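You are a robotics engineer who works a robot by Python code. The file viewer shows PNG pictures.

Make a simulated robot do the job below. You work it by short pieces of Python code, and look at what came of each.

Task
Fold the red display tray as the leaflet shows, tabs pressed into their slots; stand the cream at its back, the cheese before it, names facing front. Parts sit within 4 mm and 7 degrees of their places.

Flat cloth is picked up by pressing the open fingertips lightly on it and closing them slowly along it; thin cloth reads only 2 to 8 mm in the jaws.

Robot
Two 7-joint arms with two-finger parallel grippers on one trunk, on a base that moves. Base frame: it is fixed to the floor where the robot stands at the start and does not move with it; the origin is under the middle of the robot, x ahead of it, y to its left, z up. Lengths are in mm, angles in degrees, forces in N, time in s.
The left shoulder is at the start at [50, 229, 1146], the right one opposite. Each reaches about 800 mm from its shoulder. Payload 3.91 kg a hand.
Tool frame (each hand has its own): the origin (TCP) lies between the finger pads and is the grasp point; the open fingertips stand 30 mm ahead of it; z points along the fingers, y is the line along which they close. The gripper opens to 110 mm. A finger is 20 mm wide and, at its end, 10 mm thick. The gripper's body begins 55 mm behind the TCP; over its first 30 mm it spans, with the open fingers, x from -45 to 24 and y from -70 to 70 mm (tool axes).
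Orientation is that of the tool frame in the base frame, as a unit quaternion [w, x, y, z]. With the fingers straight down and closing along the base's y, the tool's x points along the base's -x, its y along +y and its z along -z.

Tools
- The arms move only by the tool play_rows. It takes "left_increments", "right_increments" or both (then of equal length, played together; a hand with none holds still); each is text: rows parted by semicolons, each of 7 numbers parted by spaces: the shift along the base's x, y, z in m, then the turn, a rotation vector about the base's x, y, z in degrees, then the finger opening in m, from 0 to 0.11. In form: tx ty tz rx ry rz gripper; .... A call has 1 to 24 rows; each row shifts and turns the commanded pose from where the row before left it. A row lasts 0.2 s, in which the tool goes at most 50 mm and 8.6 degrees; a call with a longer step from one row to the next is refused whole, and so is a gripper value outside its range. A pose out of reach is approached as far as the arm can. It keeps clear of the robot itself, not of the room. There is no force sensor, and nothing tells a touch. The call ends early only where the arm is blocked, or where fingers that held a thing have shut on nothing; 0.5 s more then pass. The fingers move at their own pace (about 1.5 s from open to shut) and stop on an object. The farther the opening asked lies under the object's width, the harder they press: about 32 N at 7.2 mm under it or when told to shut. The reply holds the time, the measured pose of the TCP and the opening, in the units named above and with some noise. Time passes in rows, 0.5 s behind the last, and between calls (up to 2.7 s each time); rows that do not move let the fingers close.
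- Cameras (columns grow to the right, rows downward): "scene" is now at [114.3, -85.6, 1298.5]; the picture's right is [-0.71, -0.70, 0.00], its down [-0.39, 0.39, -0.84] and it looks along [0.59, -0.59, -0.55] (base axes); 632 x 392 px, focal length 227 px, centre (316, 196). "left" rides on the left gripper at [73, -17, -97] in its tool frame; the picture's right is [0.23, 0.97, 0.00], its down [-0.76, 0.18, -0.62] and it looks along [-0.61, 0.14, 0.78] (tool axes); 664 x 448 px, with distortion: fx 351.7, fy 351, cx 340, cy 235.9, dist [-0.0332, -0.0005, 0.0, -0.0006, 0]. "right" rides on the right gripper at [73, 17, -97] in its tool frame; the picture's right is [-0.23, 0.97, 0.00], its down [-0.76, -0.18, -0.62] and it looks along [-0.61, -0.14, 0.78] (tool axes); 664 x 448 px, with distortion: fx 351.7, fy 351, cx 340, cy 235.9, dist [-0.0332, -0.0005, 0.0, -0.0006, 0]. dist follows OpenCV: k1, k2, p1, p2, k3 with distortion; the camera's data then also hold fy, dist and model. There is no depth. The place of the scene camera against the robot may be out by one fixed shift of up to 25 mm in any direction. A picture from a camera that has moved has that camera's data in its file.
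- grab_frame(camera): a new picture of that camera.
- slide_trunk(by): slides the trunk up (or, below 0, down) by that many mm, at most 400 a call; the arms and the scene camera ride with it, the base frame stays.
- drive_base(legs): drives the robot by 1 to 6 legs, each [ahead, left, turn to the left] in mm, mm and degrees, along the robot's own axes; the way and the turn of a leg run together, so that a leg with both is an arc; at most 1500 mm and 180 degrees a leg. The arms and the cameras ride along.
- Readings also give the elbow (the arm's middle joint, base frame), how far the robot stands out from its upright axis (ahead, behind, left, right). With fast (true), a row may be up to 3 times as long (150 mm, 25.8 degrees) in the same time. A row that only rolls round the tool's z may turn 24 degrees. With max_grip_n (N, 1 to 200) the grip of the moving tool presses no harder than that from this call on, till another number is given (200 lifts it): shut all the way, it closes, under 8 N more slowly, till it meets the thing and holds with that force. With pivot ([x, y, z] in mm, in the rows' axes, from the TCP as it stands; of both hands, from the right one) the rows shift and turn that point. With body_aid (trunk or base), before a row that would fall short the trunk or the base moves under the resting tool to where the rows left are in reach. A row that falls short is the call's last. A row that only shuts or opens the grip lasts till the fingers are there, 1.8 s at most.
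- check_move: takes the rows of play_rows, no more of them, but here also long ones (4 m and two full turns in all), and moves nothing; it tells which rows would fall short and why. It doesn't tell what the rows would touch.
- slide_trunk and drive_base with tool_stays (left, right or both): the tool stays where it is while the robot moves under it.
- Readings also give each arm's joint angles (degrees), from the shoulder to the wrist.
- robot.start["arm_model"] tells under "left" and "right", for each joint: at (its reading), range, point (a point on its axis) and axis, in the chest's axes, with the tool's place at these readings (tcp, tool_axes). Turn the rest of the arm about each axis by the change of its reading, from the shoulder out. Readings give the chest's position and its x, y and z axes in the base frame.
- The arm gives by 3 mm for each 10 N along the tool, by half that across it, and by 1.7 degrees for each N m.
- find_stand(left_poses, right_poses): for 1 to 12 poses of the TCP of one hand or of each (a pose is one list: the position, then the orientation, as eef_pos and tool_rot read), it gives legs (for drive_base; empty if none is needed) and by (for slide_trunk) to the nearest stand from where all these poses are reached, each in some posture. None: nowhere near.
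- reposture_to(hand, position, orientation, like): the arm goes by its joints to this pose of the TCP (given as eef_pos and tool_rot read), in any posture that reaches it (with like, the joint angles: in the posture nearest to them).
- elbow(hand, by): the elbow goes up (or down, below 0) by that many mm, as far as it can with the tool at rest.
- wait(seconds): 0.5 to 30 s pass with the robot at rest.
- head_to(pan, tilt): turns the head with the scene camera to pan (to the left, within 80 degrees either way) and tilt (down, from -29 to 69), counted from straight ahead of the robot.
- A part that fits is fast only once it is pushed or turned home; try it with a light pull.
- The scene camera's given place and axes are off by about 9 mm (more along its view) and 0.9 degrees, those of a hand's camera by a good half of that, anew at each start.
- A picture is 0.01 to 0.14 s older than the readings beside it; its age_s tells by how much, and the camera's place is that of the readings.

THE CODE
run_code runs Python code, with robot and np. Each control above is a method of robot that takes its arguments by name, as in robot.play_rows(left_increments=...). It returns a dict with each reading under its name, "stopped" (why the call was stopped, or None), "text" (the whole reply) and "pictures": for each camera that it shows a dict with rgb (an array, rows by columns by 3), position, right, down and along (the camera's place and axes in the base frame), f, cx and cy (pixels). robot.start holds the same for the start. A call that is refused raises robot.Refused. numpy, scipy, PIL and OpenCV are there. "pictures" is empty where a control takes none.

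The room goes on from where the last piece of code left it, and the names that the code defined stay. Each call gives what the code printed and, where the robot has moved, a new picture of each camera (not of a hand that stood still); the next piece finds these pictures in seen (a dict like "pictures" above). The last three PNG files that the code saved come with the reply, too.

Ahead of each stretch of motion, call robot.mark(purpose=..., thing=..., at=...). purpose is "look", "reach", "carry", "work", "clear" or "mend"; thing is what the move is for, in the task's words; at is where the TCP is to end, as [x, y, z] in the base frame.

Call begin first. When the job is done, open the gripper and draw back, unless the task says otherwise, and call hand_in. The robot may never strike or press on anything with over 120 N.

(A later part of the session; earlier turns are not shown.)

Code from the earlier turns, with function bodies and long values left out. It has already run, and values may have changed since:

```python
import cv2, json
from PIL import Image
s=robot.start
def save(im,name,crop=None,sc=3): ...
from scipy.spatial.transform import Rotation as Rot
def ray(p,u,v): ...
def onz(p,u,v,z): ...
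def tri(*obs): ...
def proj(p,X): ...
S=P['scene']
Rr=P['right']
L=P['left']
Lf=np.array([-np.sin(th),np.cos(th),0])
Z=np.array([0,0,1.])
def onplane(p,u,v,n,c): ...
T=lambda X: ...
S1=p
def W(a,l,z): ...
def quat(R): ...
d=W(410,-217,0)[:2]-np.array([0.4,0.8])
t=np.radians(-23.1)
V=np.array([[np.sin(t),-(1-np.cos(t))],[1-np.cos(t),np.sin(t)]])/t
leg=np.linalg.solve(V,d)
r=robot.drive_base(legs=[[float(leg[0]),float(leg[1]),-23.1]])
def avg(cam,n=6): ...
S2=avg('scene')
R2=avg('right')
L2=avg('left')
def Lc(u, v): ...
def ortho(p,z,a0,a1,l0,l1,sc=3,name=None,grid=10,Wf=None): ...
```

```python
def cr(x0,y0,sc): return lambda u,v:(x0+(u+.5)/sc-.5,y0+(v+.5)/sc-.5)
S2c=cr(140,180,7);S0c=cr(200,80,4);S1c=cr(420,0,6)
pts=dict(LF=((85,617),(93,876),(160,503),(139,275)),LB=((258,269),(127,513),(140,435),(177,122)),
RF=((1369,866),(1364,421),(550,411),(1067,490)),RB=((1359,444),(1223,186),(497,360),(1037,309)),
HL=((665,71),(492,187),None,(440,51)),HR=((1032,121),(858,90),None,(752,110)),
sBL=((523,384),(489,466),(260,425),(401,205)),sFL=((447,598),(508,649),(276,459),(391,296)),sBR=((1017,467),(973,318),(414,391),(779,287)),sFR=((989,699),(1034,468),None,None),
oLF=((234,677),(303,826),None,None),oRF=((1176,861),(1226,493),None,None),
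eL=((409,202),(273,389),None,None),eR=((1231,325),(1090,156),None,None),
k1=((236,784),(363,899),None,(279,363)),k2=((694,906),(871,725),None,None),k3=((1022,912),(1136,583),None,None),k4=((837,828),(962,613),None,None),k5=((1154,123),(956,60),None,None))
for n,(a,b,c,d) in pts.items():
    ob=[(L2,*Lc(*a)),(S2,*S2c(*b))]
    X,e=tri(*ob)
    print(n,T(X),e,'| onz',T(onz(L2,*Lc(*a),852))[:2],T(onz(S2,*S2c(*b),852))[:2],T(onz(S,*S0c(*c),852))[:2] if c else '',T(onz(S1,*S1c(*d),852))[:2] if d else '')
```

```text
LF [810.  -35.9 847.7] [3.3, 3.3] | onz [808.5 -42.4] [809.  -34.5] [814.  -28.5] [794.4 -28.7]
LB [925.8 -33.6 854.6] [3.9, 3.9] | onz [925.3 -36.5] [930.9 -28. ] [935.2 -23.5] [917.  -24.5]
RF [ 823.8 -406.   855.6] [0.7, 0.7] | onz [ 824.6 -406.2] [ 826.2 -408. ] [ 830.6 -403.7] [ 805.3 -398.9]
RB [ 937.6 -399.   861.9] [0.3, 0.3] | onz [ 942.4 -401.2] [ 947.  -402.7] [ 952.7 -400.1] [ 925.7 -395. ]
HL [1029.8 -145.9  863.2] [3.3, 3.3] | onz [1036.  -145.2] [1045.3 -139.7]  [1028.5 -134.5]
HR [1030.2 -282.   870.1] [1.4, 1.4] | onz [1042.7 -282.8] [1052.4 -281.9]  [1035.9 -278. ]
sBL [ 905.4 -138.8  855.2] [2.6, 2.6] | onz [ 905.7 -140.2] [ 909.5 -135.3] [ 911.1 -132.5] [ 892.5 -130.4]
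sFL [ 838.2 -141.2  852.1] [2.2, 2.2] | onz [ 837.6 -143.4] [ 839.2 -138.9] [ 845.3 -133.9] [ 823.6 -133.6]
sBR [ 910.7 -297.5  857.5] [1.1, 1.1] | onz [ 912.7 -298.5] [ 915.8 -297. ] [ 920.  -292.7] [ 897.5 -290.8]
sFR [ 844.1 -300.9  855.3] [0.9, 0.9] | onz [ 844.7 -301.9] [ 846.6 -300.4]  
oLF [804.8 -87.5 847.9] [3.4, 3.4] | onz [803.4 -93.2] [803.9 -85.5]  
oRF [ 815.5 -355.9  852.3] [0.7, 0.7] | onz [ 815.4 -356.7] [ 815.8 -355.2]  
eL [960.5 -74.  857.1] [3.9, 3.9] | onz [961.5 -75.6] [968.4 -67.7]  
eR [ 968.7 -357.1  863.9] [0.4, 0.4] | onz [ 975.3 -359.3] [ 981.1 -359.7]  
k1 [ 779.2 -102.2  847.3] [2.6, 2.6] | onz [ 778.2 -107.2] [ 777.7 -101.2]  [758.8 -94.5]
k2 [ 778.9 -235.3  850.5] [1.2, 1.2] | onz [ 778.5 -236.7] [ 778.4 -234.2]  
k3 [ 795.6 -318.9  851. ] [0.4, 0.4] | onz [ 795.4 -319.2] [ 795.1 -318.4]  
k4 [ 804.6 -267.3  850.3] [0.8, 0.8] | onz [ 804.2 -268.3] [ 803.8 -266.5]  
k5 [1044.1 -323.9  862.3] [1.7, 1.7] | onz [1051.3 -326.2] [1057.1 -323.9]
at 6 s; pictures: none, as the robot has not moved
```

```python
save(S2,'a.png',(150,0,340,160),7)
save(L2,'b.png',(0,100,664,330),2.2)
st=robot.grab_frame(camera='scene')
print({k:v for k,v in st.items() if k not in('pictures','text')})
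c=robot.check_move(right_increments="0.2 0.1 0 0 0 0 0.05")
print(c)
AM=robot.start['arm_model']
def fk(h,q):
    m=AM[h];R=np.eye(3);t=np.zeros(3);P=[]
    for i in range(7):
        p=np.array(m['point'][i]);ax=np.array(m['axis'][i]);ax=ax/np.linalg.norm(ax)
        P.append(R@p+t)
        Ri=Rot.from_rotvec(ax*np.radians(q[i]-m['at'][i])).as_matrix()
        t=t+R@(p-Ri@p);R=R@Ri
    return R@np.array(m['tcp'])+t,R@np.array(m['tool_axes']).T,np.array(P)
for h in('left','right'):
    print(fk(h,[0]*7))
```

```text
{'stopped': None, 'taken': ''}
{'stopped': None, 'text': 'every row is in reach', 'every row is in reach': '', 'pictures': {}}
(array([  49.9,  228.9, -800.1]), array([[-1., -0., -0.],
       [-0.,  1., -0.],
       [ 0., -0., -1.]]), array([[  50. ,  164.6,    0. ],
       [  50. ,  229. ,    0. ],
       [  50. ,  229. ,  -93. ],
       [  69.9,  229. , -310. ],
       [  50. ,  228.9, -406. ],
       [  49.9,  228.9, -610.1],
       [  49.9,  228.9, -665.1]]))
(array([  50.1, -229.1, -800. ]), array([[-1., -0.,  0.],
       [-0.,  1., -0.],
       [-0., -0., -1.]]), array([[  50. , -164.6,    0. ],
       [  50. , -229. ,    0. ],
       [  50. , -229. ,  -93. ],
       [  70. , -229. , -310. ],
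       [  50.1, -229.1, -406. ],
       [  50.1, -229. , -610. ],
       [  50.1, -229.1, -665. ]]))
at 6 s; pictures: scene, a.png, b.png
```

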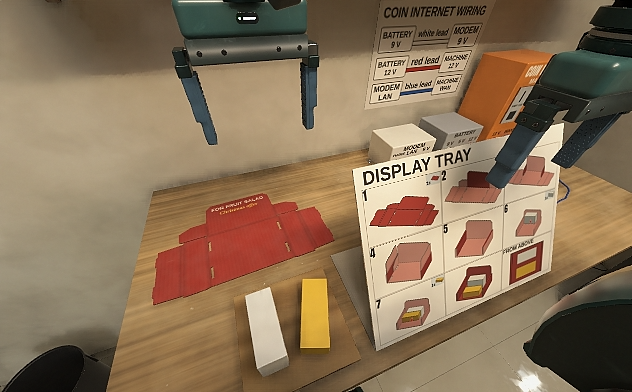

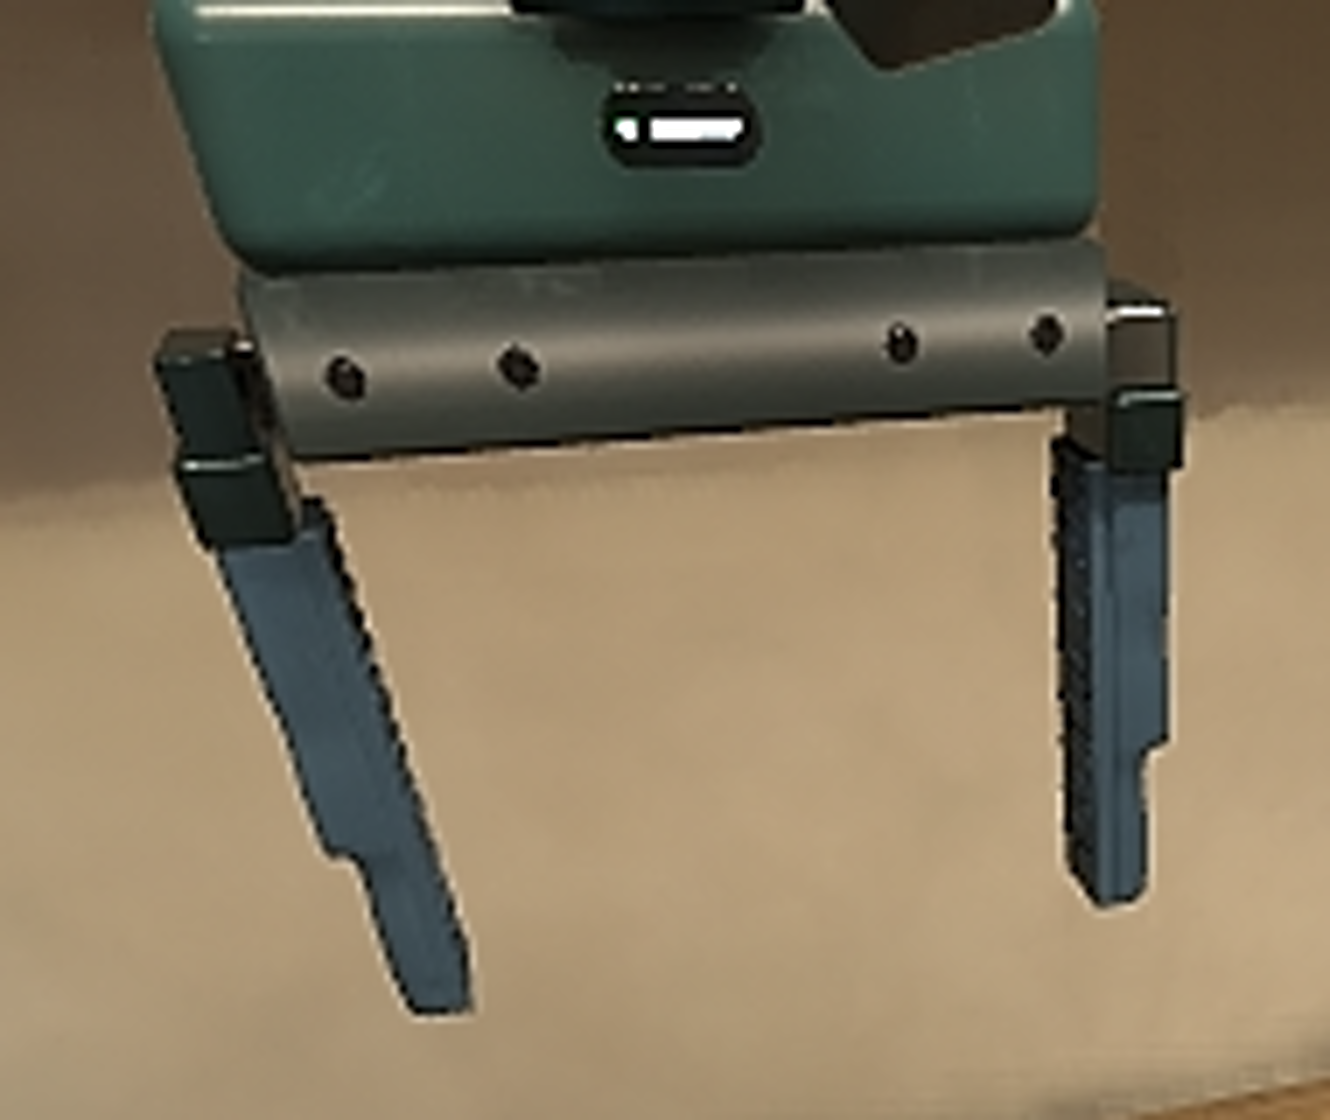

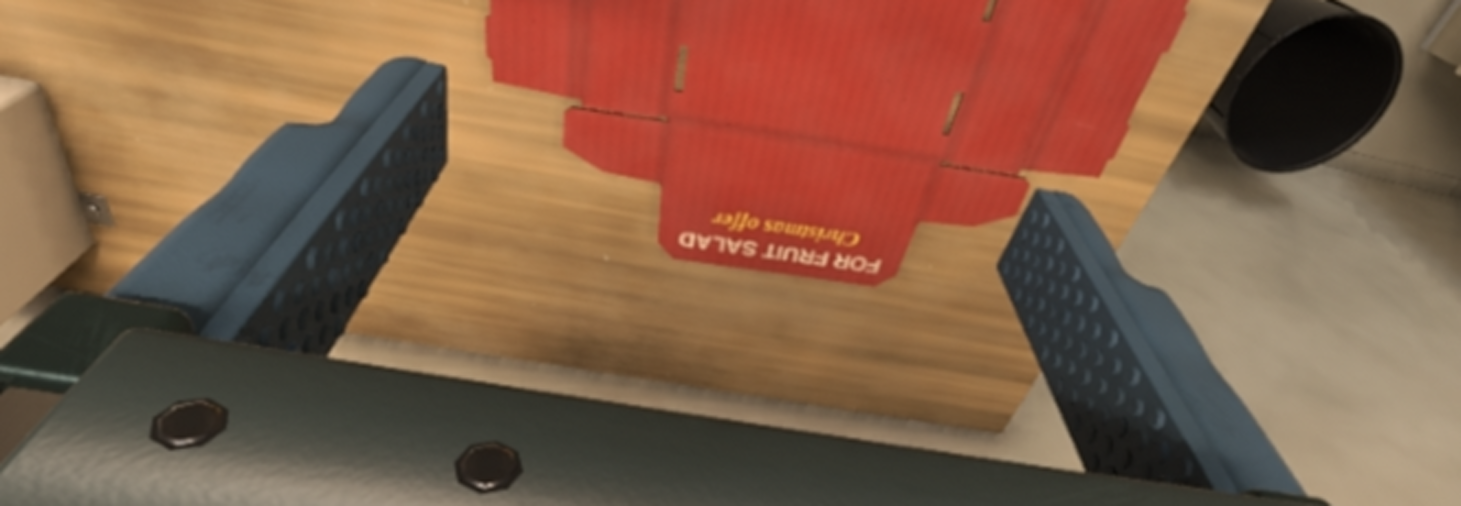

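```python
def qR(q): return Rot.from_quat([q[1],q[2],q[3],q[0]]).as_matrix()
ST=dict(r)
def pose(h,st=None):
    st=st or ST
    return np.array(st[h+'_eef_pos'],float),qR(st[h+'_tool_rot'])
ST2=dict(r)
def zoom(p,uv,half=14,sc=12,marks=None):
    u,v=uv;M=np.array([[sc,0,-(u-half)*sc],[0,sc,-(v-half)*sc]],float)
    im=cv2.warpAffine(p['rgb'],M,(2*half*sc,2*half*sc),flags=cv2.INTER_CUBIC)
    c=half*sc;cv2.drawMarker(im,(c,c),(0,255,0),cv2.MARKER_CROSS,14,1)
    return im
rows=[]
for h,p in(('left',L2),('right',R2),('left',S2)):
    t,R=pose(h)
    uv=proj(p,[t+R@np.array([x,y,30]) for y in(-55,55) for x in(10,-10)]);print(uv.round(1).tolist())
    rows.append(np.hstack([zoom(p,w) for w in uv]))
    print(R.T@(p['position']-t))
Image.fromarray(np.vstack(rows)).save('a.png')
```

```text
[[202.7, 134.7], [203.1, 179.9], [470.8, 190.7], [451.3, 227.4]]
[ 72.7 -16.1 -97.3]
[[205.5, 196.5], [225.5, 233.1], [475.4, 140.3], [475.1, 185.4]]
[ 73.7  17.3 -94.9]
[[304.1, 133.4], [299.7, 127.1], [216.8, 147.9], [216.2, 140.3]]
[ 277.2   25.8 -109.3]
at 6 s; pictures: a.png
```

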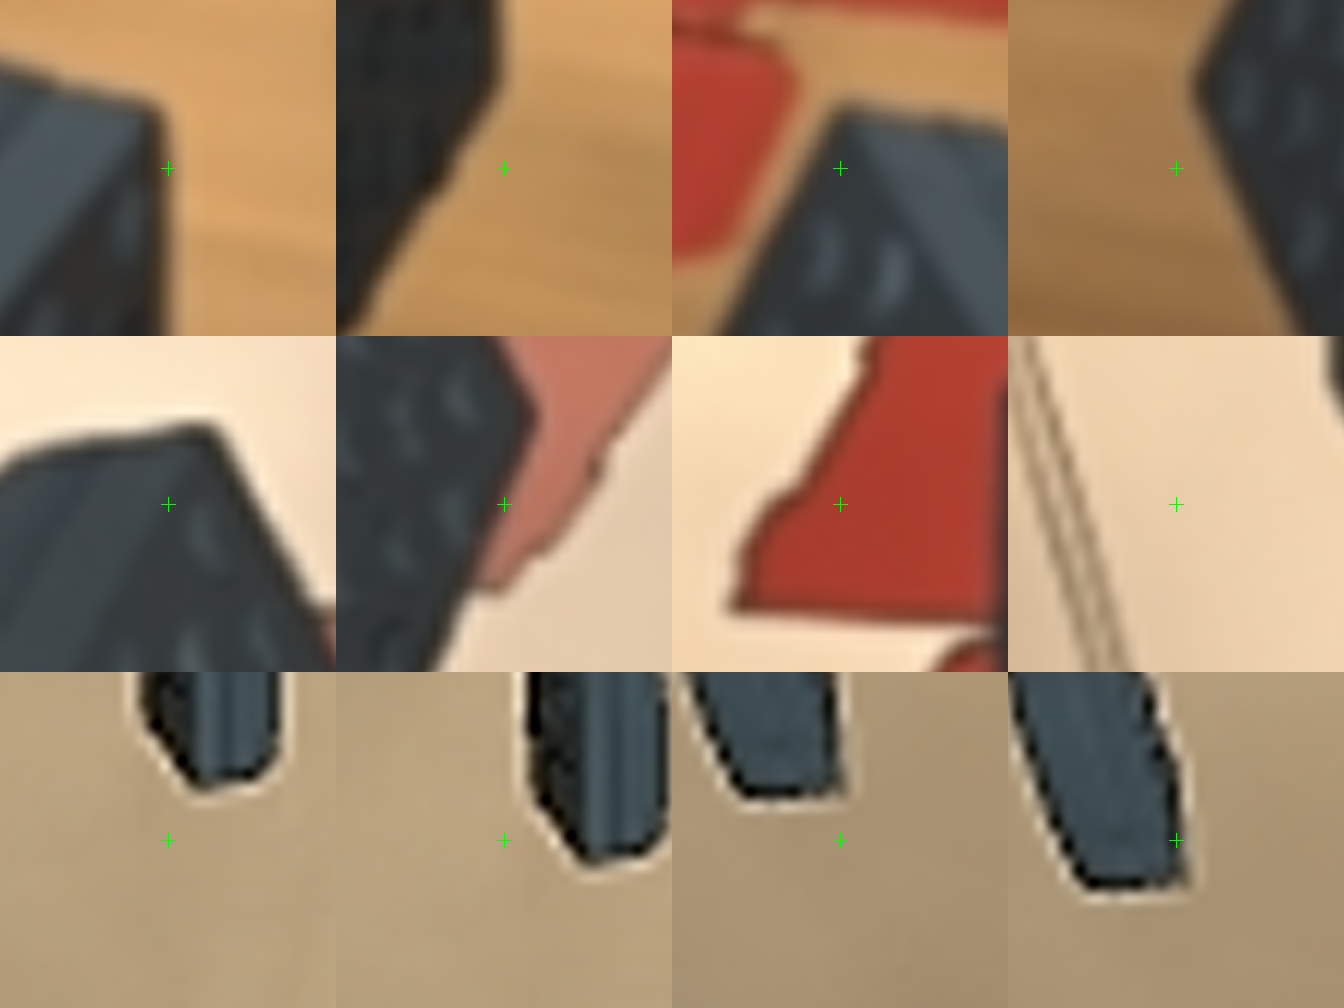

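```python
rows=[np.hstack([zoom(R2,w) for w in [(209.3,189.7),(228.3,225.7),(489.5,129.5),(488.5,175)]])]
# leaflet corners, table corner, board corners in scene
rows.append(np.hstack([zoom(S2,w) for w in [(352.3,169),(376,350.5),(152.8,191),(550.5,270.5)]]))
rows.append(np.hstack([zoom(L2,(456,296)),zoom(L2,(446,24)),zoom(R2,(116.5,36)),zoom(R2,(258,278))]))
Image.fromarray(np.vstack(rows)).save('a.png')
save(S2,'b.png',(220,260,380,392),8)
for h,p,stt in(('left',L2,ST2),('right',R2,ST2),('left',L,s),('right',Rr,s)):
    t,R=pose(h,stt);print(h,R.T@(p['position']-t),(R.T@np.stack([p['right'],p['down'],p['along']],1)).T.round(4).tolist())
```

```text
left [ 72.7 -16.1 -97.3] [[0.2244, 0.9745, -0.0004], [-0.7623, 0.1751, -0.6232], [-0.6071, 0.1401, 0.7821]]
right [ 73.7  17.3 -94.9] [[-0.2252, 0.9743, -0.0014], [-0.7619, -0.177, -0.623], [-0.6072, -0.1393, 0.7822]]
left [ 74.1 -18.5 -96.3] [[0.2286, 0.9736, 0.0009], [-0.761, 0.1793, -0.6234], [-0.6071, 0.1418, 0.7819]]
right [ 71.1  16.1 -96.8] [[-0.2282, 0.9735, 0.0005], [-0.7631, -0.1787, -0.6211], [-0.6046, -0.1421, 0.7837]]
at 6 s; pictures: a.png, b.png
```

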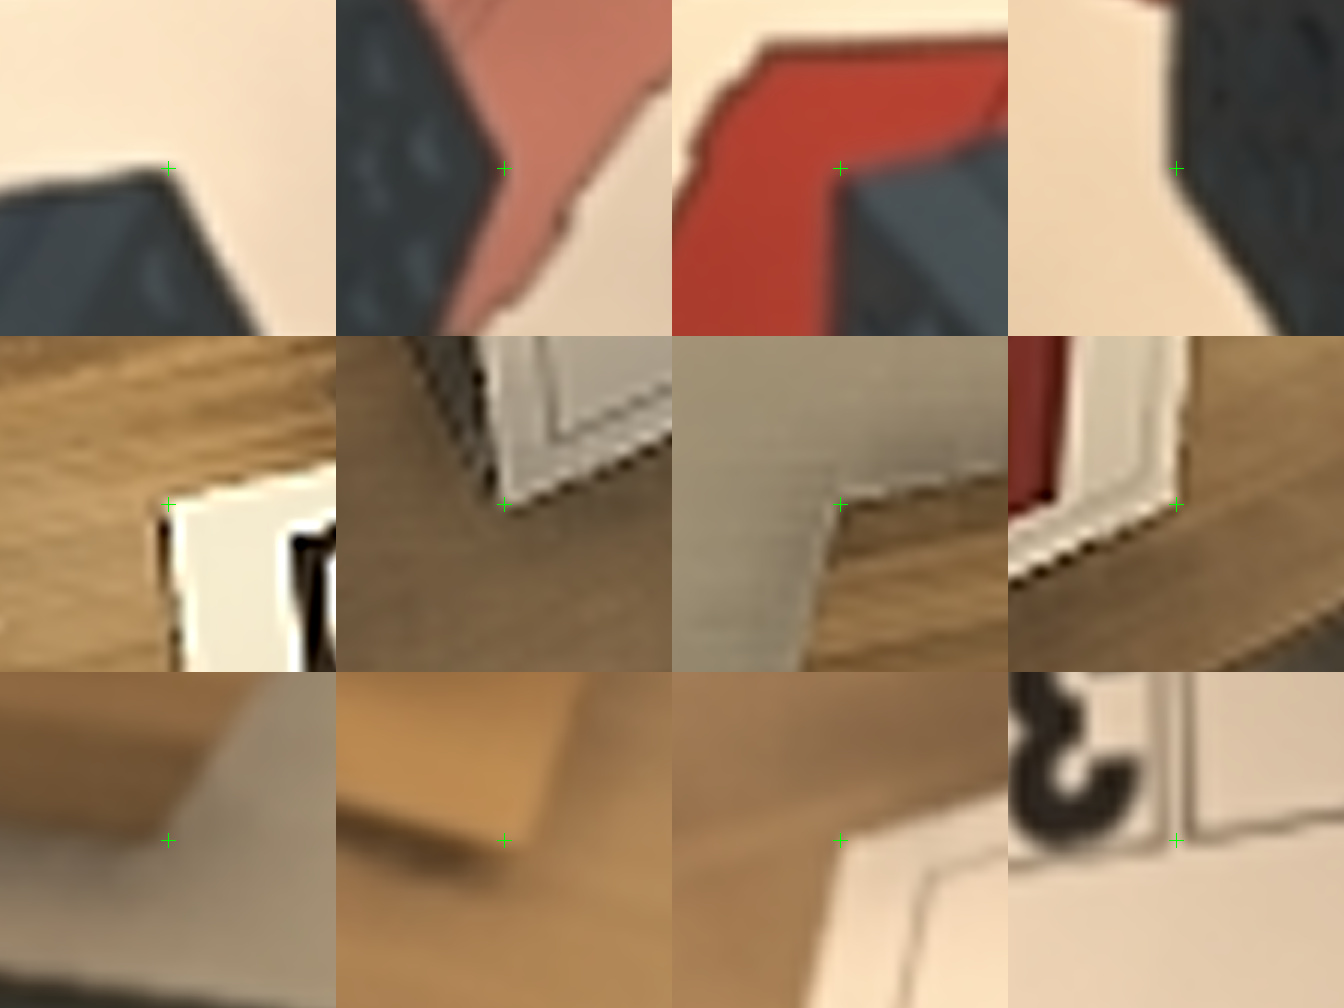

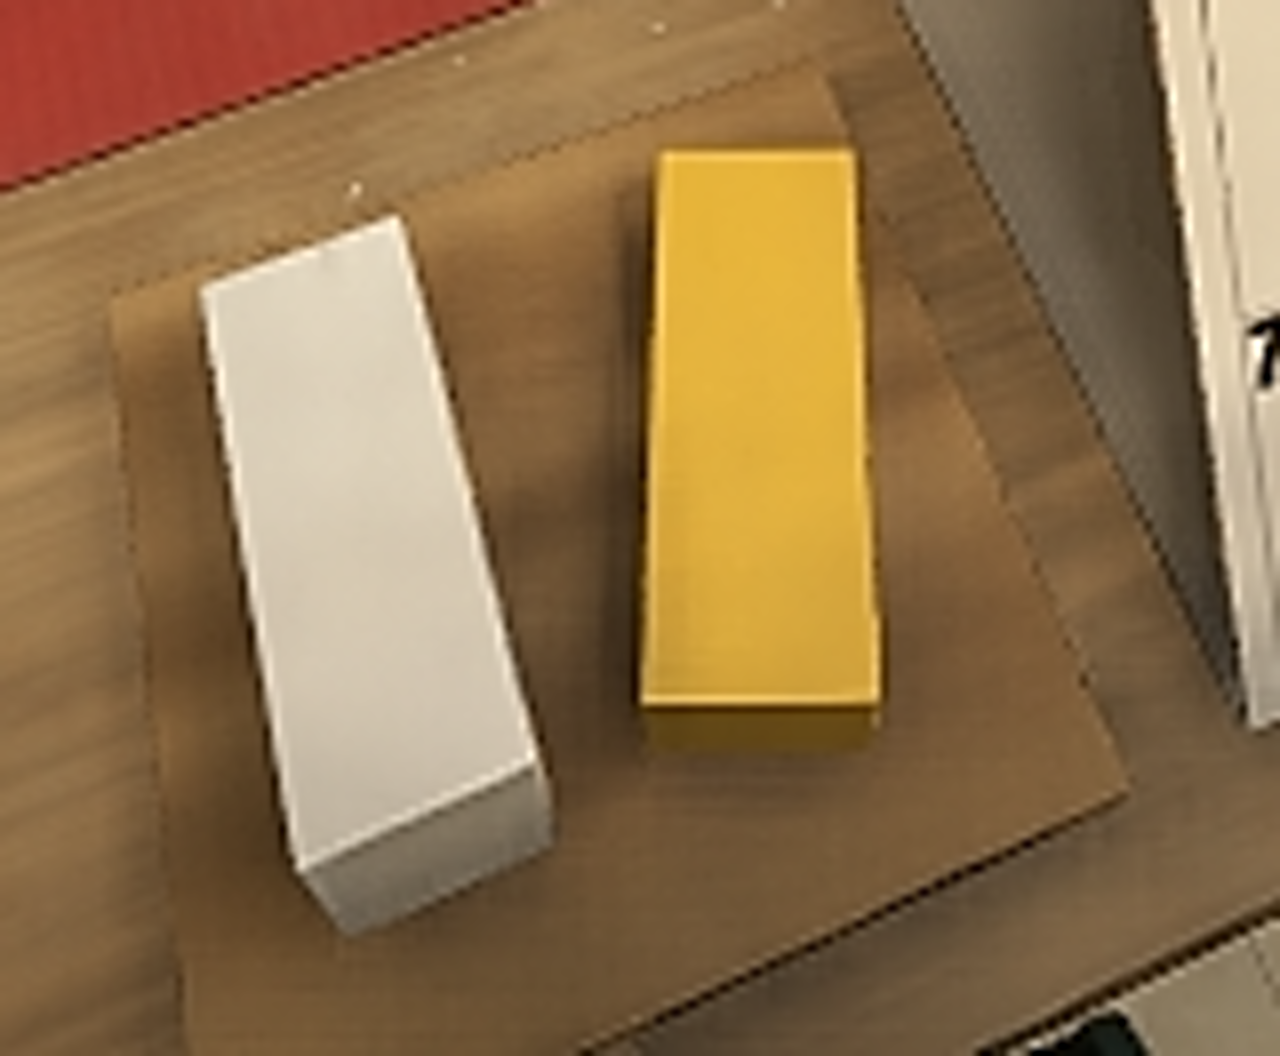

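```python
from scipy.optimize import least_squares
def orth(M):
    U,_,Vt=np.linalg.svd(M);return U@Vt
NOM={'left':(np.array([73,-17,-97.]),orth(np.array([[0.227,0.974,0],[-0.762,0.178,-0.6227],[-0.6065,0.141,0.7825]]).T)),
     'right':(np.array([73,17,-97.]),orth(np.array([[-0.227,0.974,0],[-0.762,-0.178,-0.6227],[-0.6065,-0.141,0.7825]]).T))}
MNT=dict(NOM)
def ex(v): return Rot.from_rotvec(np.radians(v)).as_matrix()
def mk(p,t,R):
    q=dict(p);q['position']=t;q['right'],q['down'],q['along']=R.T;return q
PIC={} # name -> (cam, picture, state, sigma_t, sigma_r)
PIC['L2']=('left',L2,ST2,.5,.12);PIC['R2']=('right',R2,ST2,.5,.12);PIC['S2']=('scene',S2,ST2,1.2,.15)
PIC['L0']=('left',L,s,1.5,.2);PIC['R0']=('right',Rr,s,1.5,.2);PIC['S0']=('scene',S,s,2,.25);PIC['S1']=('scene',S1,s,2,.25)
OBS=[] # (pic, point, u, v)
for n,(a,b,c,d) in pts.items():
    OBS+= [('L2',n,*Lc(*a)),('S2',n,*S2c(*b))]
    if c: OBS.append(('S0',n,*S0c(*c)))
    if d: OBS.append(('S1',n,*S1c(*d)))
S2b=cr(220,260,8);R0c=lambda u,v:(663-((u+.5)/2-.5),447-((v+.5)/2-.5))
OBS+=[('S2','tBL',152.6,190.8),('L2','tBL',454.6,296),('S0','tBL',*S0c(82,341)),
('S0','tFL',*S0c(131,727)),('R0','tFL',*R0c(339,431)),
('S2','lfBR',550.6,270.4),('R2','lfBR',116.8,36.2),('S0','lfBR',*S0c(1041,447)),
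('S2','lfTL',352.5,168.8),('S0','lfTL',*S0c(587,165)),('S2','lfBL',376,350.9),('S0','lfBL',*S0c(652,549)),('S1','lfBL',*S1c(1030,886)),
('S2','bdBL',*S2b(108,298)),('L2','bdBL',447.2,24.9),('S1','bdBL',*S1c(473,408)),('S0','bdBL',*S0c(339,487)),
('S2','bdFR',*S2b(1131,789)),('R0','bdFR',*R0c(869,472)),('S1','bdFR',*S1c(955,847)),('S0','bdFR',*S0c(619,557)),
('R0','bdFL',*R0c(607,435)),('S1','bdFL',*S1c(431,691)),('S0','bdFL',*S0c(402,613)),
('S2','cBL',*S2b(200,292)),('S1','cBL',*S1c(662,341)),('S0','cBL',*S0c(380,442)),
('S2','cBR',*S2b(397,215)),('S1','cBR',*S1c(785,369)),('S0','cBR',*S0c(427,433)),
('S2','cFL',*S2b(299,872)),('S1','cFL',*S1c(656,530)),('S0','cFL',*S0c(424,515)),('R0','cFL',*R0c(657,349)),
('S2','cFR',*S2b(537,762)),('S1','cFR',*S1c(786,566)),('S0','cFR',*S0c(477,504)),('R0','cFR',*R0c(722,359)),
('S2','cFLb',*S2b(351,937)),('S1','cFLb',*S1c(529,655)),('S0','cFLb',*S0c(429,574)),('R0','cFLb',*R0c(657,405)),
('S2','cFRb',*S2b(554,843)),('S1','cFRb',*S1c(640,686)),('S0','cFRb',*S0c(477,563)),('R0','cFRb',*R0c(715,413)),
('S2','yBL',*S2b(659,151)),('S1','yBL',*S1c(897,462)),('R0','yBL',*R0c(812,285)),
('S2','yBR',*S2b(855,150)),('S1','yBR',*S1c(1021,519)),('R0','yBR',*R0c(868,304)),
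('S2','yFL',*S2b(641,704)),('S1','yFL',*S1c(787,624)),('R0','yFL',*R0c(749,377)),
('S2','yFR',*S2b(880,703)),('S1','yFR',*S1c(914,689)),('R0','yFR',*R0c(813,402)),
('S2','yFLb',*S2b(648,751)),('S1','yFLb',*S1c(706,694)),('R0','yFLb',*R0c(747,411)),
('S2','yFRb',*S2b(868,750)),('S1','yFRb',*S1c(821,754)),('R0','yFRb',*R0c(805,434))]
ONT=['k1','k2','k3','k4','k5','tBL','tFL']; ONC=['sBL','sFL','sBR','sFR']
FIN={'left':[(202.0,129.3),(202.8,173.0),(470.7,185.0),(452.7,220.5)],'right':[(209.3,189.7),(228.3,225.3),(488.9,130.1),(488.0,175.8)]}
FP=np.array([[x,y,30.] for y in(-55,55) for x in(10,-10)])
TOBS=[('S2','left',FP[0],306.8,129.3),('S2','left',FP[1],301.7,123.3),('S2','left',FP[2],217,144.2)]
XP={};CAM={};SC=[np.zeros(3),np.eye(3),np.zeros(3)]
def camof(cam,p,stt,c=np.zeros(6),mnt=None,sc=None):
    mnt=mnt or MNT; sc=sc or SC
    if cam=='scene':
        R=orth(np.stack([p['right'],p['down'],p['along']],1));Rc=np.array(stt['chest axes']).T
        return mk(p,p['position']+R@sc[0]+Rc@sc[2]+c[:3],ex(c[3:])@R@sc[1])
    t,R=pose(cam,stt);R=ex(c[3:])@R;t=t+c[:3]
    return mk(p,t+R@mnt[cam][0],R@mnt[cam][1])
ZPRI=[851,20]
def BA(show=True):
    global MNT,SC,ZT
    names=list(PIC);pn=sorted({o[1] for o in OBS})
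    X0=[XP[n] if n in XP else tri(*[(camof(*PIC[o[0]][:3]),o[2],o[3]) for o in OBS if o[1]==n])[0] for n in pn]
    x0=np.concatenate([np.zeros(21+6*len(names)),[ZPRI[0]],np.ravel(X0)])
    by={k:([pn.index(o[1]) for o in OBS if o[0]==k],np.array([o[2:] for o in OBS if o[0]==k])) for k in names}
    def un(x):
        m={h:(NOM[h][0]+x[6*i:6*i+3],NOM[h][1]@ex(x[6*i+3:6*i+6])) for i,h in enumerate(('left','right'))}
        sc=[x[12:15],ex(x[15:18]),x[18:21]]
        cs={k:camof(*PIC[k][:3],x[21+6*i:27+6*i],m,sc) for i,k in enumerate(names)}
        j=21+6*len(names);return m,sc,cs,x[j],x[j+1:].reshape(-1,3)
    def f(x):
        m,sc,cs,zt,X=un(x)
        r=[x[:21]/np.array([3,3,3,.35,.35,.35]*2+[5,5,8,.6,.6,.6,10,10,10]),[(zt-ZPRI[0])/ZPRI[1]]]
        for i,k in enumerate(names):
            r.append(x[21+6*i:27+6*i]/np.repeat(PIC[k][3:5],3))
            if len(by[k][0]): r.append((proj(cs[k],X[by[k][0]])-by[k][1]).ravel()/.45)
        for h in m: r.append((proj(mk(L2,*m[h]),FP)-FIN[h]).ravel()/1.0)
        for k,h,pt,u,v in TOBS:
            t,R=pose(h,PIC[k][2]);r.append((proj(cs[k],t+R@pt)[0]-(u,v))/.8)
        r.append([(X[pn.index(n),2]-zt)/.3 for n in ONT]+[(X[pn.index(n),2]-zt-1)/.5 for n in ONC])
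        return np.concatenate(r)
    o=least_squares(f,x0,loss='soft_l1',f_scale=2)
    MNT,SC,cs,ZT,X=un(o.x);CAM.update(cs);XP.update(zip(pn,X))
    cov=np.linalg.inv(o.jac.T@o.jac);j=21+6*len(names)
    print('cost',o.cost,len(o.fun),len(o.x),'ZT',round(ZT,2),'+-',round(cov[j,j]**.5,2));print(o.x[:21].round(2).tolist())
    for i,k in enumerate(names):
        if len(by[k][0]):
            e=np.linalg.norm(proj(cs[k],X[by[k][0]])-by[k][1],axis=1);print(k,o.x[21+6*i:27+6*i].round(2).tolist(),e.mean().round(2),e.max().round(2),pn[by[k][0][e.argmax()]])
    for h in MNT: print((proj(mk(L2,*MNT[h]),FP)-FIN[h]).ravel())
    if show:
        for n in pn: print(n,T(XP[n])-[0,0,ZT])
BA()
```

```text
cost 38.87625560772472 335 181 ZT 836.1 +- 1.9
[-2.28, 0.62, -1.59, -0.17, 0.12, 0.42, -3.37, -3.86, 4.17, -0.12, 0.1, -0.01, 3.68, -3.15, -3.85, -0.51, 0.37, -0.13, 6.4, 6.65, -8.19]
L2 [-0.0, -0.05, 0.19, 0.04, -0.01, -0.02] 0.12 0.31 oLF
R2 [0.11, -0.06, 0.01, -0.02, -0.03, 0.03] 0.09 0.09 lfBR
S2 [-0.21, 0.41, -0.09, 0.02, 0.04, 0.0] 0.26 0.95 yFLb
R0 [-0.77, -0.26, -0.83, 0.06, 0.09, -0.06] 0.36 0.61 yFRb
S0 [-0.54, 0.14, 0.32, -0.05, 0.0, -0.09] 0.33 0.66 bdFR
S1 [1.97, -0.69, -0.38, 0.04, -0.01, 0.03] 0.22 0.57 yFL
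[ 0.5 -0.9  0.2  1.2  0.3 -1.  -1.2  0.7]
[-0.4 -1.2  1.   1.4  0.  -0.8 -0.5  0.9]
HL [1051.6 -136.7    0.7]
HR [1054.9 -280.5    4.1]
LB [936.  -23.5   1.8]
LF [814.4 -28.4   0.6]
RB [ 951.6 -403.     2.2]
RF [ 829.7 -407.9    2.2]
bdBL [ 772.  -172.4    8.2]
bdFL [ 601.8 -172.3    8.9]
bdFR [ 600.8 -350.4    9.9]
cBL [ 735.3 -200.5   68. ]
cBR [ 736.9 -241.9   68.1]
cFL [ 631.7 -202.    68.2]
cFLb [ 631.6 -202.7   12.2]
cFR [ 632.5 -243.8   66.8]
cFRb [ 632.2 -242.9   11.4]
eL [973.5 -64.2   1.7]
eR [ 986.2 -359.7    1.8]
k1 [782.6 -96.1  -0.1]
k2 [ 782.7 -231.8    0. ]
k3 [ 800.  -317.8   -0. ]
k4 [ 809.2 -264.8   -0. ]
k5 [1066.3 -325.3   -0. ]
lfBL [ 601.4 -381.1    3.6]
lfBR [ 594.9 -800.5    6.6]
lfTL [ 751.9 -382.   266.8]
oLF [809.3 -80.6  -1.1]
oRF [ 820.7 -356.6   -0. ]
sBL [ 915.2 -131.8    1. ]
sBR [ 921.8 -296.4    1.1]
sFL [ 844.4 -134.9    1.2]
sFR [ 851.1 -299.7    1. ]
tBL [1178.    16.8   -0. ]
tFL [577.7  18.8  -0. ]
yBL [ 742.9 -301.6   44.5]
yBR [ 727.5 -343.1   45. ]
yFL [ 639.8 -263.6   44.7]
yFLb [ 639.5 -265.2   10.7]
yFR [ 624.8 -305.7   44.3]
yFRb [ 624.8 -305.8   11.2]
at 6 s; pictures: none, as the robot has not moved
```

```python
def settray():
    global O,F,Sd,RT
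    O=np.mean([XP[k] for k in ONC],0);O[2]=ZT
    Sd=XP['sBL']+XP['sFL']-XP['sBR']-XP['sFR'];Sd[2]=0;Sd/=np.linalg.norm(Sd);F=np.cross(Sd,Z);RT=np.stack([F,Sd,Z],1)
settray()
def B(f,s_,h): return O+RT@np.array([f,s_,h],float)
def Tt(X): return (np.array(X)-O)@RT
def gridded(p,h,f0,f1,s0,s1,sc=4,name=None,step=10):
    im=ortho(p,h,f0,f1,s0,s1,sc,None,Wf=B).copy();ov=im.copy()
    for f in np.arange(np.ceil(f0/step)*step,f1,step):
        y=int(round((f1-f)*sc));cv2.line(ov,(0,y),(im.shape[1],y),(255,255,255) if f%50 else (0,255,255),1)
    for q in np.arange(np.ceil(s0/step)*step,s1,step):
        x=int(round((s1-q)*sc));cv2.line(ov,(x,0),(x,im.shape[0]),(255,255,255) if q%50 else (0,255,255),1)
    im=cv2.addWeighted(ov,.25,im,.75,0)
    for f in np.arange(np.ceil(f0/step)*step,f1,step): cv2.putText(im,str(int(f)),(0,int((f1-f)*sc)+4),0,.4,(255,255,255))
    for q in np.arange(np.ceil(s0/step)*step,s1,step): cv2.putText(im,str(int(q)),(int((s1-q)*sc)-12,12),0,.35,(255,255,255))
    if name: Image.fromarray(im).save(name)
    return im
gridded(CAM['L2'],2,-85,185,-205,205,4,'a.png')
print(O,np.degrees(np.arctan2(F[1],F[0])))
for k in XP: print(k,Tt(XP[k]),end='; ')
for h in('left','right'): print(h,Tt(pose(h)[0]),Tt(ST[h+'_elbow']))
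print(Tt(ST['chest position']))
```

```text
[ 726.7 -546.2  836.1] -20.87614718544026
HL [171.6  72.1   0.7]; HR [169.  -71.7   4.1]; LB [ 60.6 189.9   1.8]; LF [-61.  189.9   0.6]; RB [  60.8 -189.9    2.2]; RF [ -61.2 -189.8    2.2]; bdBL [-109.3   47.8    8.2]; bdFL [-279.3   54.8    8.9]; bdFR [-287.6 -123.1    9.9]; cBL [-147.1   21.2   68. ]; cBR [-147.2  -20.2   68.1]; cFL [-250.7   23.8   68.2]; cFLb [-250.8   23.2   12.2]; cFR [-251.6  -17.9   66.8]; cFRb [-251.8  -17.    11.4]; eL [ 96.5 147.7   1.7]; eR [  97.1 -148.     1.8]; k1 [-95.6 123.6  -0.1]; k2 [-101.  -12.    0.]; k3 [-87.2 -98.6  -0. ]; k4 [-75.9 -46.   -0. ]; k5 [ 178.6 -117.    -0. ]; lfBL [-288.2 -153.8    3.6]; lfBR [-311.7 -572.6    6.6]; lfTL [-137.9 -160.8  266.8]; oLF [-68.3 137.9  -1.1]; oRF [ -68.1 -138.2   -0. ]; sBL [35.5 82.5  1. ]; sBR [ 35.4 -82.2   1.1]; sFL [-35.5  82.3   1.2]; sFR [-35.4 -82.7   1. ]; tBL [304.1 220.3  -0. ]; tFL [-295.7  246.7   -0. ]; yBL [-143.6  -80.1   44.5]; yBR [-160.6 -120.9   45. ]; yFL [-245.1  -38.    44.7]; yFLb [-245.4  -39.6   10.7]; yFR [-261.8  -79.5   44.3]; yFRb [-261.8  -79.5   11.2]; left [-71.2 -63.6 335.4] [-143.2  222.4  462.9]
right [-237.3 -361.3  302. ] [-460.5 -515.1  366. ]
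[-478.7   20.5  310.6]
at 6 s; pictures: a.png
```

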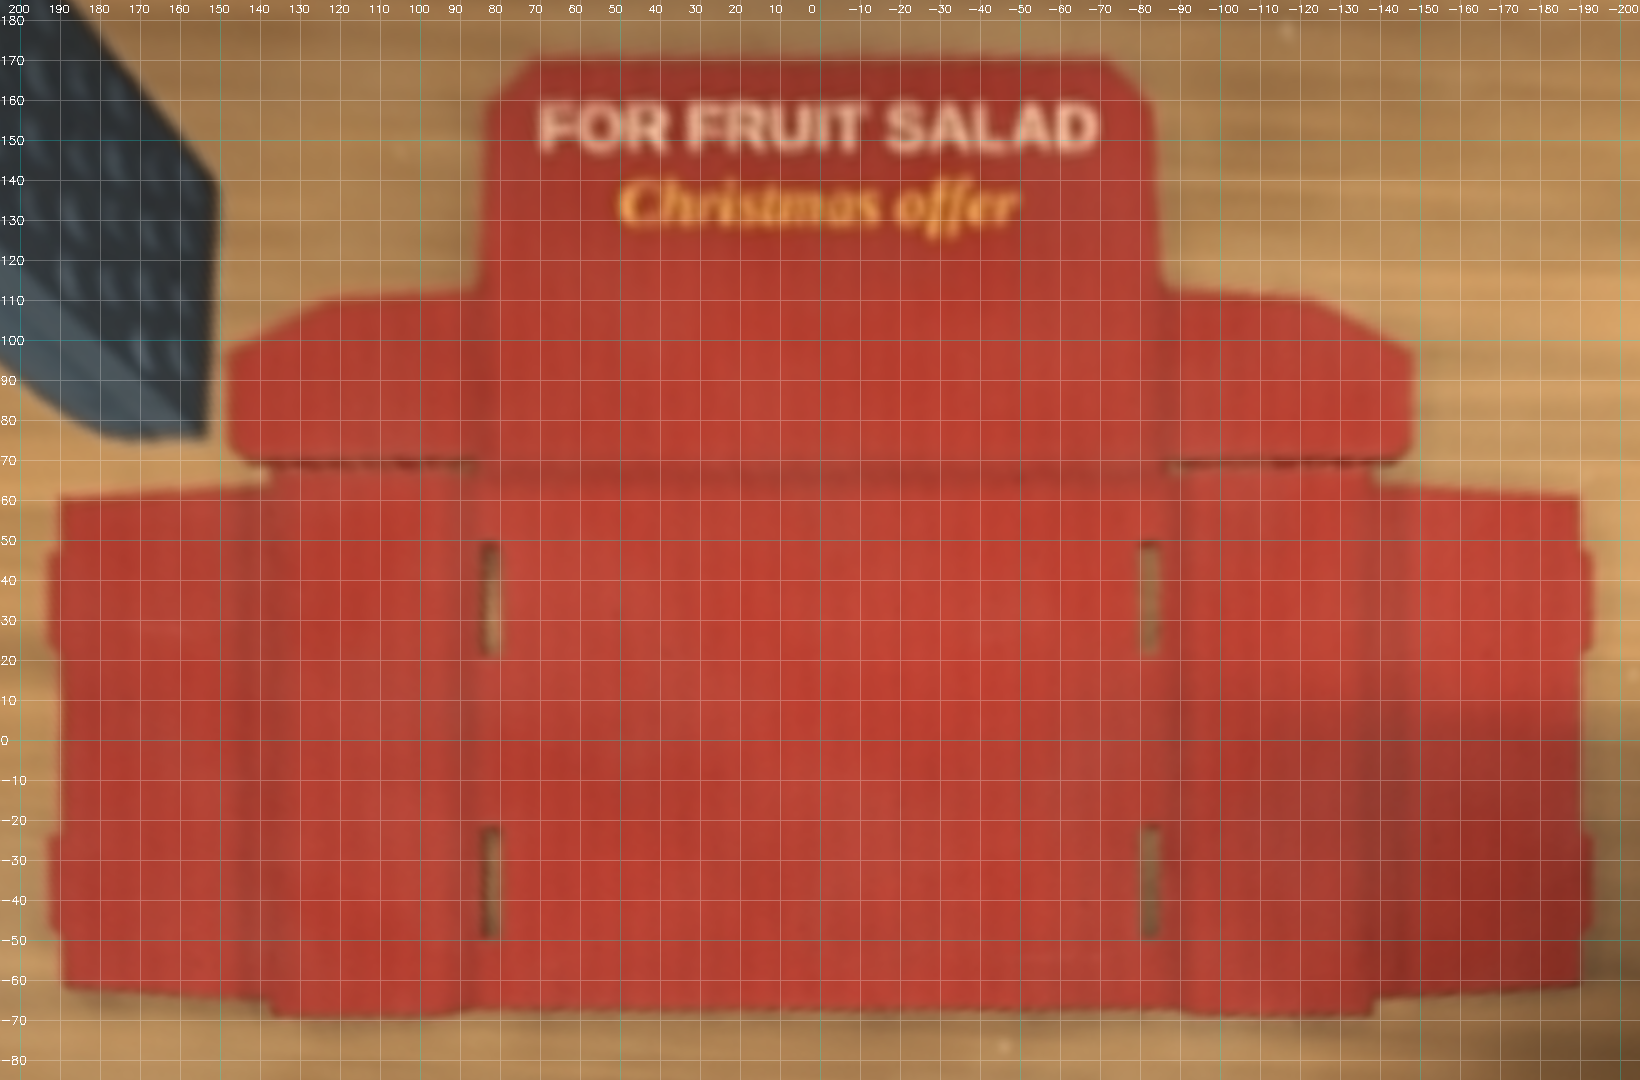

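```python
D0=np.diag([-1,1,-1.])
def ori(yaw=0,lean=0,az=0):
    # lean: the wrist leans by that many degrees toward azimuth az (tray frame)
    ax=np.array([-np.sin(np.radians(az)),np.cos(np.radians(az)),0])
    return RT@ex(ax*lean)@ex([0,0,yaw])@D0
def tip(f,s_,h,R,off=(0,0,30)): return B(f,s_,h)-R@np.array(off,float),R
def chest(st=None):
    st=st or ST; return np.array(st['chest position'],float),orth(np.array(st['chest axes']).T)
def fkw(h,q,ch):
    t,R,P=fk(h,q);return ch[0]+ch[1]@t,ch[1]@orth(R),P@ch[1].T+ch[0]
def jac(h,q,ch):
    m=AM[h];R=np.eye(3);t,Rt_,P=fkw(h,q,ch);J=np.zeros((6,7))
    for i in range(7):
        ax=np.array(m['axis'][i]);w=ch[1]@R@ax;J[:3,i]=np.cross(w,t-P[i]);J[3:,i]=w*200
        R=R@ex(ax*(q[i]-m['at'][i]))
    return t,Rt_,P,J
def ikstep(h,q,tp,ch,it=6):
    q=np.array(q,float)
    for _ in range(it):
        t,R,P,J=jac(h,q,ch);e=np.r_[tp[0]-t,Rot.from_matrix(tp[1]@R.T).as_rotvec()*200]
        if np.linalg.norm(e)<.2:break
        q+=np.degrees(J.T@np.linalg.solve(J@J.T+25*np.eye(6),e))
    return q,np.linalg.norm(e)
def lerp(a,b,u): return a[0]+(b[0]-a[0])*u,Rot.from_rotvec(Rot.from_matrix(b[1]@a[1].T).as_rotvec()*u).as_matrix()@a[1]
e1=XP['lfBR']-XP['lfBL'];e1[2]=0;e2=XP['lfTL']-XP['lfBL']
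def dleaf(X):
    d=np.atleast_2d(X)-XP['lfBL'];a=np.clip(d@e1/(e1@e1),0,1);b=np.clip(d@e2/(e2@e2),0,1)
    return np.linalg.norm(d-np.outer(a,e1)-np.outer(b,e2),axis=1)
def armclear(P):
    u=np.linspace(0,1,25)[:,None]
    return min(dleaf(P[1]+(P[3]-P[1])*u).min()-58,dleaf(P[3]+(P[5]-P[3])*u).min()-48)
def swiv(h,tp,ch,ang):
    sh=ch[0]+ch[1]@np.array([50,229 if h=='left' else -229,0]);w=tp[0]-tp[1][:,2]*190;d=np.linalg.norm(w-sh);u=(w-sh)/d
    if d>611: return None,d
    a=(310.6**2-300.7**2+d*d)/(2*d);rr=np.sqrt(310.6**2-a*a);up=Z-u*u[2];up/=np.linalg.norm(up);out=np.cross(u,up)*(1 if h=='right' else -1)
    el=sh+a*u+rr*(up*np.cos(np.radians(ang))+out*np.sin(np.radians(ang)))
    return [None,sh,None,el,None,w],d
keys={'hold':tip(-40,-35,2,ori(20,18,200)),'ear':tip(80,-130,25,ori(0)),'side0':tip(0,-135,0,ori(0,2.5,-90)),'side1':tip(0,-70,5,ori(0))}
for sh in(0,100,160):
  for dz in(0,70,137):
    ch=chest();ch=(ch[0]+Z*dz+Lf*sh,ch[1])
    print('shift',sh,'dz',dz,'Lreach',round(swiv('left',tip(116,40,0,ori(90,2.5,0)),ch,0)[1]),{k:[round(armclear(swiv('right',tp,ch,a)[0])) for a in(0,30,60,90,120)] for k,tp in keys.items()})
```

```text
shift 0 dz 0 Lreach 588 {'hold': [44, 10, -29, -46, -54], 'ear': [68, 63, 27, -46, -54], 'side0': [38, 36, 10, -46, -57], 'side1': [59, 40, 18, -51, -52]}
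shift 0 dz 70 Lreach 602 {'hold': [49, 19, -19, -46, -47], 'ear': [83, 78, 50, -13, -45], 'side0': [48, 47, 25, -34, -45], 'side1': [70, 53, 31, -23, -45]}
shift 0 dz 137 Lreach 624 {'hold': [52, 25, -12, -46, -46], 'ear': [89, 85, 62, 18, -31], 'side0': [54, 52, 33, -15, -45], 'side1': [76, 60, 38, -5, -45]}
shift 100 dz 0 Lreach 626 {'hold': [53, 16, -33, -47, -47], 'ear': [79, 61, 23, -41, -54], 'side0': [42, 29, -3, -46, -46], 'side1': [75, 44, 8, -44, -48]}
shift 100 dz 70 Lreach 640 {'hold': [56, 23, -23, -44, -45], 'ear': [93, 77, 44, -14, -44], 'side0': [53, 41, 11, -45, -46], 'side1': [84, 57, 23, -35, -47]}
shift 100 dz 137 Lreach 660 {'hold': [57, 28, -14, -38, -30], 'ear': [100, 85, 58, 11, -38], 'side0': [58, 47, 21, -27, -46], 'side1': [89, 65, 32, -17, -45]}
shift 160 dz 0 Lreach 656 {'hold': [56, 20, -22, -39, -43], 'ear': [83, 56, 17, -43, -47], 'side0': [44, 23, -12, -43, -46], 'side1': [82, 45, 0, -46, -45]}
shift 160 dz 70 Lreach 669 {'hold': [58, 24, -18, -32, -26], 'ear': [96, 73, 37, -17, -43], 'side0': [53, 35, 2, -44, -46], 'side1': [89, 58, 15, -42, -46]}
shift 160 dz 137 Lreach 688 {'hold': [59, 28, -11, -23, -12], 'ear': [102, 82, 52, 7, -39], 'side0': [58, 42, 13, -33, -45], 'side1': [94, 66, 26, -24, -44]}
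at 6 s; pictures: none, as the robot has not moved
```

```python
def iksw(h,tp,ch,ang,q0):
    el=swiv(h,tp,ch,ang)[0][3]
    def f(q):
        t,R,P=fkw(h,q,ch);return np.r_[tp[0]-t,Rot.from_matrix(tp[1]@R.T).as_rotvec()*200,.3*(P[3]-el)]
    o=least_squares(f,q0);return o.x,o.cost
def swang(h,P):
    u=P[5]-P[1];u/=np.linalg.norm(u);up=Z-u*u[2];up/=np.linalg.norm(up);out=np.cross(u,up)*(1 if h=='right' else -1)
    e=P[3]-P[1];return np.degrees(np.arctan2(e@out,e@up))
keys['holdv']=tip(-40,-35,2,ori(0));keys['holdr']=tip(-35,-40,2,ori(-90,10,-90));keys['holdr2']=tip(-25,-60,2,ori(-90,0,-90))
ch=chest();ch=(ch[0]+Z*50,ch[1])
for k,tp in keys.items():
    for a in(-15,0,15,30):
        q,c=iksw('right',tp,ch,a,[110,30,-120,80,-120,50,-100])
        print(k,a,q,round(c,1),round(armclear(fkw('right',q,ch)[2])))
for h in('left','right'):
    P=fkw(h,ST[h+'_joint angles'],chest())[2];print(h,swang(h,P),Tt(P[3]))
```

```text
hold -15 [ 125.3  -35.1 -173.6  106.1  -64.3  -11.3 -102.3] 0.0 58
hold 0 [ 122.9  -23.5 -165.6  106.1 -162.5    4.4  -13.3] 0.0 48
hold 15 [ 118.9  -12.3 -157.5  106.1 -112.6   13.8  -72.5] 0.0 33
hold 30 [ 113.6   -1.8 -148.8  106.1 -109.1   25.2  -85.4] 0.0 16
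ear -15 [ 108.9  -18.9 -189.1   63.7   20.4   46.7 -182.2] 0.0 79
ear 0 [ 109.2  -11.2 -176.1   63.7    0.    45.2 -171.2] 0.0 80
ear 15 [ 107.8   -3.5 -163.5   63.7  -20.3   46.6 -160.2] 0.0 80
ear 30 [ 104.8    3.6 -150.6   63.7  -39.1   50.6 -150.9] 0.0 75
side0 -15 [ 115.8  -20.6 -186.    87.8   33.9   31.  -196.6] 0.0 45
side0 0 [ 115.9  -10.4 -175.    87.8    5.4   27.4 -176.2] 0.0 46
side0 15 [ 114.1   -0.3 -164.2   87.8  -24.7   29.2 -154.2] 0.0 47
side0 30 [ 110.3    9.2 -152.9   87.8  -48.8   35.6 -138.4] 0.0 44
side1 -15 [ 116.6  -28.5 -182.2   83.4   26.8   33.5 -180.8] 0.0 75
side1 0 [ 116.   -18.7 -171.1   83.4    0.    31.1 -162.3] 0.0 67
side1 15 [ 113.5   -9.2 -160.3   83.4  -26.7   33.5 -143.8] 0.0 59
side1 30 [ 109.3   -0.4 -149.3   83.4  -48.6   39.7 -130.4] 0.0 49
holdv -15 [ 120.9  -34.  -177.3   90.2   30.3   29.3 -178.7] 0.0 87
holdv 0 [ 119.3  -23.7 -167.3   90.2    0.    26.4 -156.3] 0.0 76
holdv 15 [ 116.   -13.7 -157.6   90.2  -30.3   29.3 -134. ] 0.0 63
holdv 30 [ 111.1   -4.4 -147.6   90.2  -53.2   36.5 -119.1] 0.0 48
holdr -15 [ 119.7  -29.3 -180.2   92.8   52.4   30.1 -114. ] 0.0 58
holdr 0 [ 118.7  -18.7 -170.    92.8   24.9   23.1  -94.8] 0.0 50
holdr 15 [ 115.9   -8.4 -160.2   92.8  -12.1   21.8  -65.9] 0.0 41
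holdr 30 [ 111.3    1.3 -149.9   92.8  -43.9   27.1  -42.2] 0.0 31
holdr2 -15 [ 119.1  -30.7 -179.8   88.9   29.6   30.   -91.7] 0.0 73
holdr2 0 [ 118.1  -20.4 -169.4   89.     0.    27.2  -70.1] 0.0 64
holdr2 15 [ 115.2  -10.5 -159.3   89.   -29.6   30.   -48.5] 0.0 54
holdr2 30 [ 110.7   -1.2 -148.9   89.   -52.3   37.   -33.9] 0.0 42
left 74.43816646224111 [-146.7  220.3  461.5]
right 101.43382056656498 [-461.6 -516.   364.4]
at 6 s; pictures: none, as the robot has not moved
```

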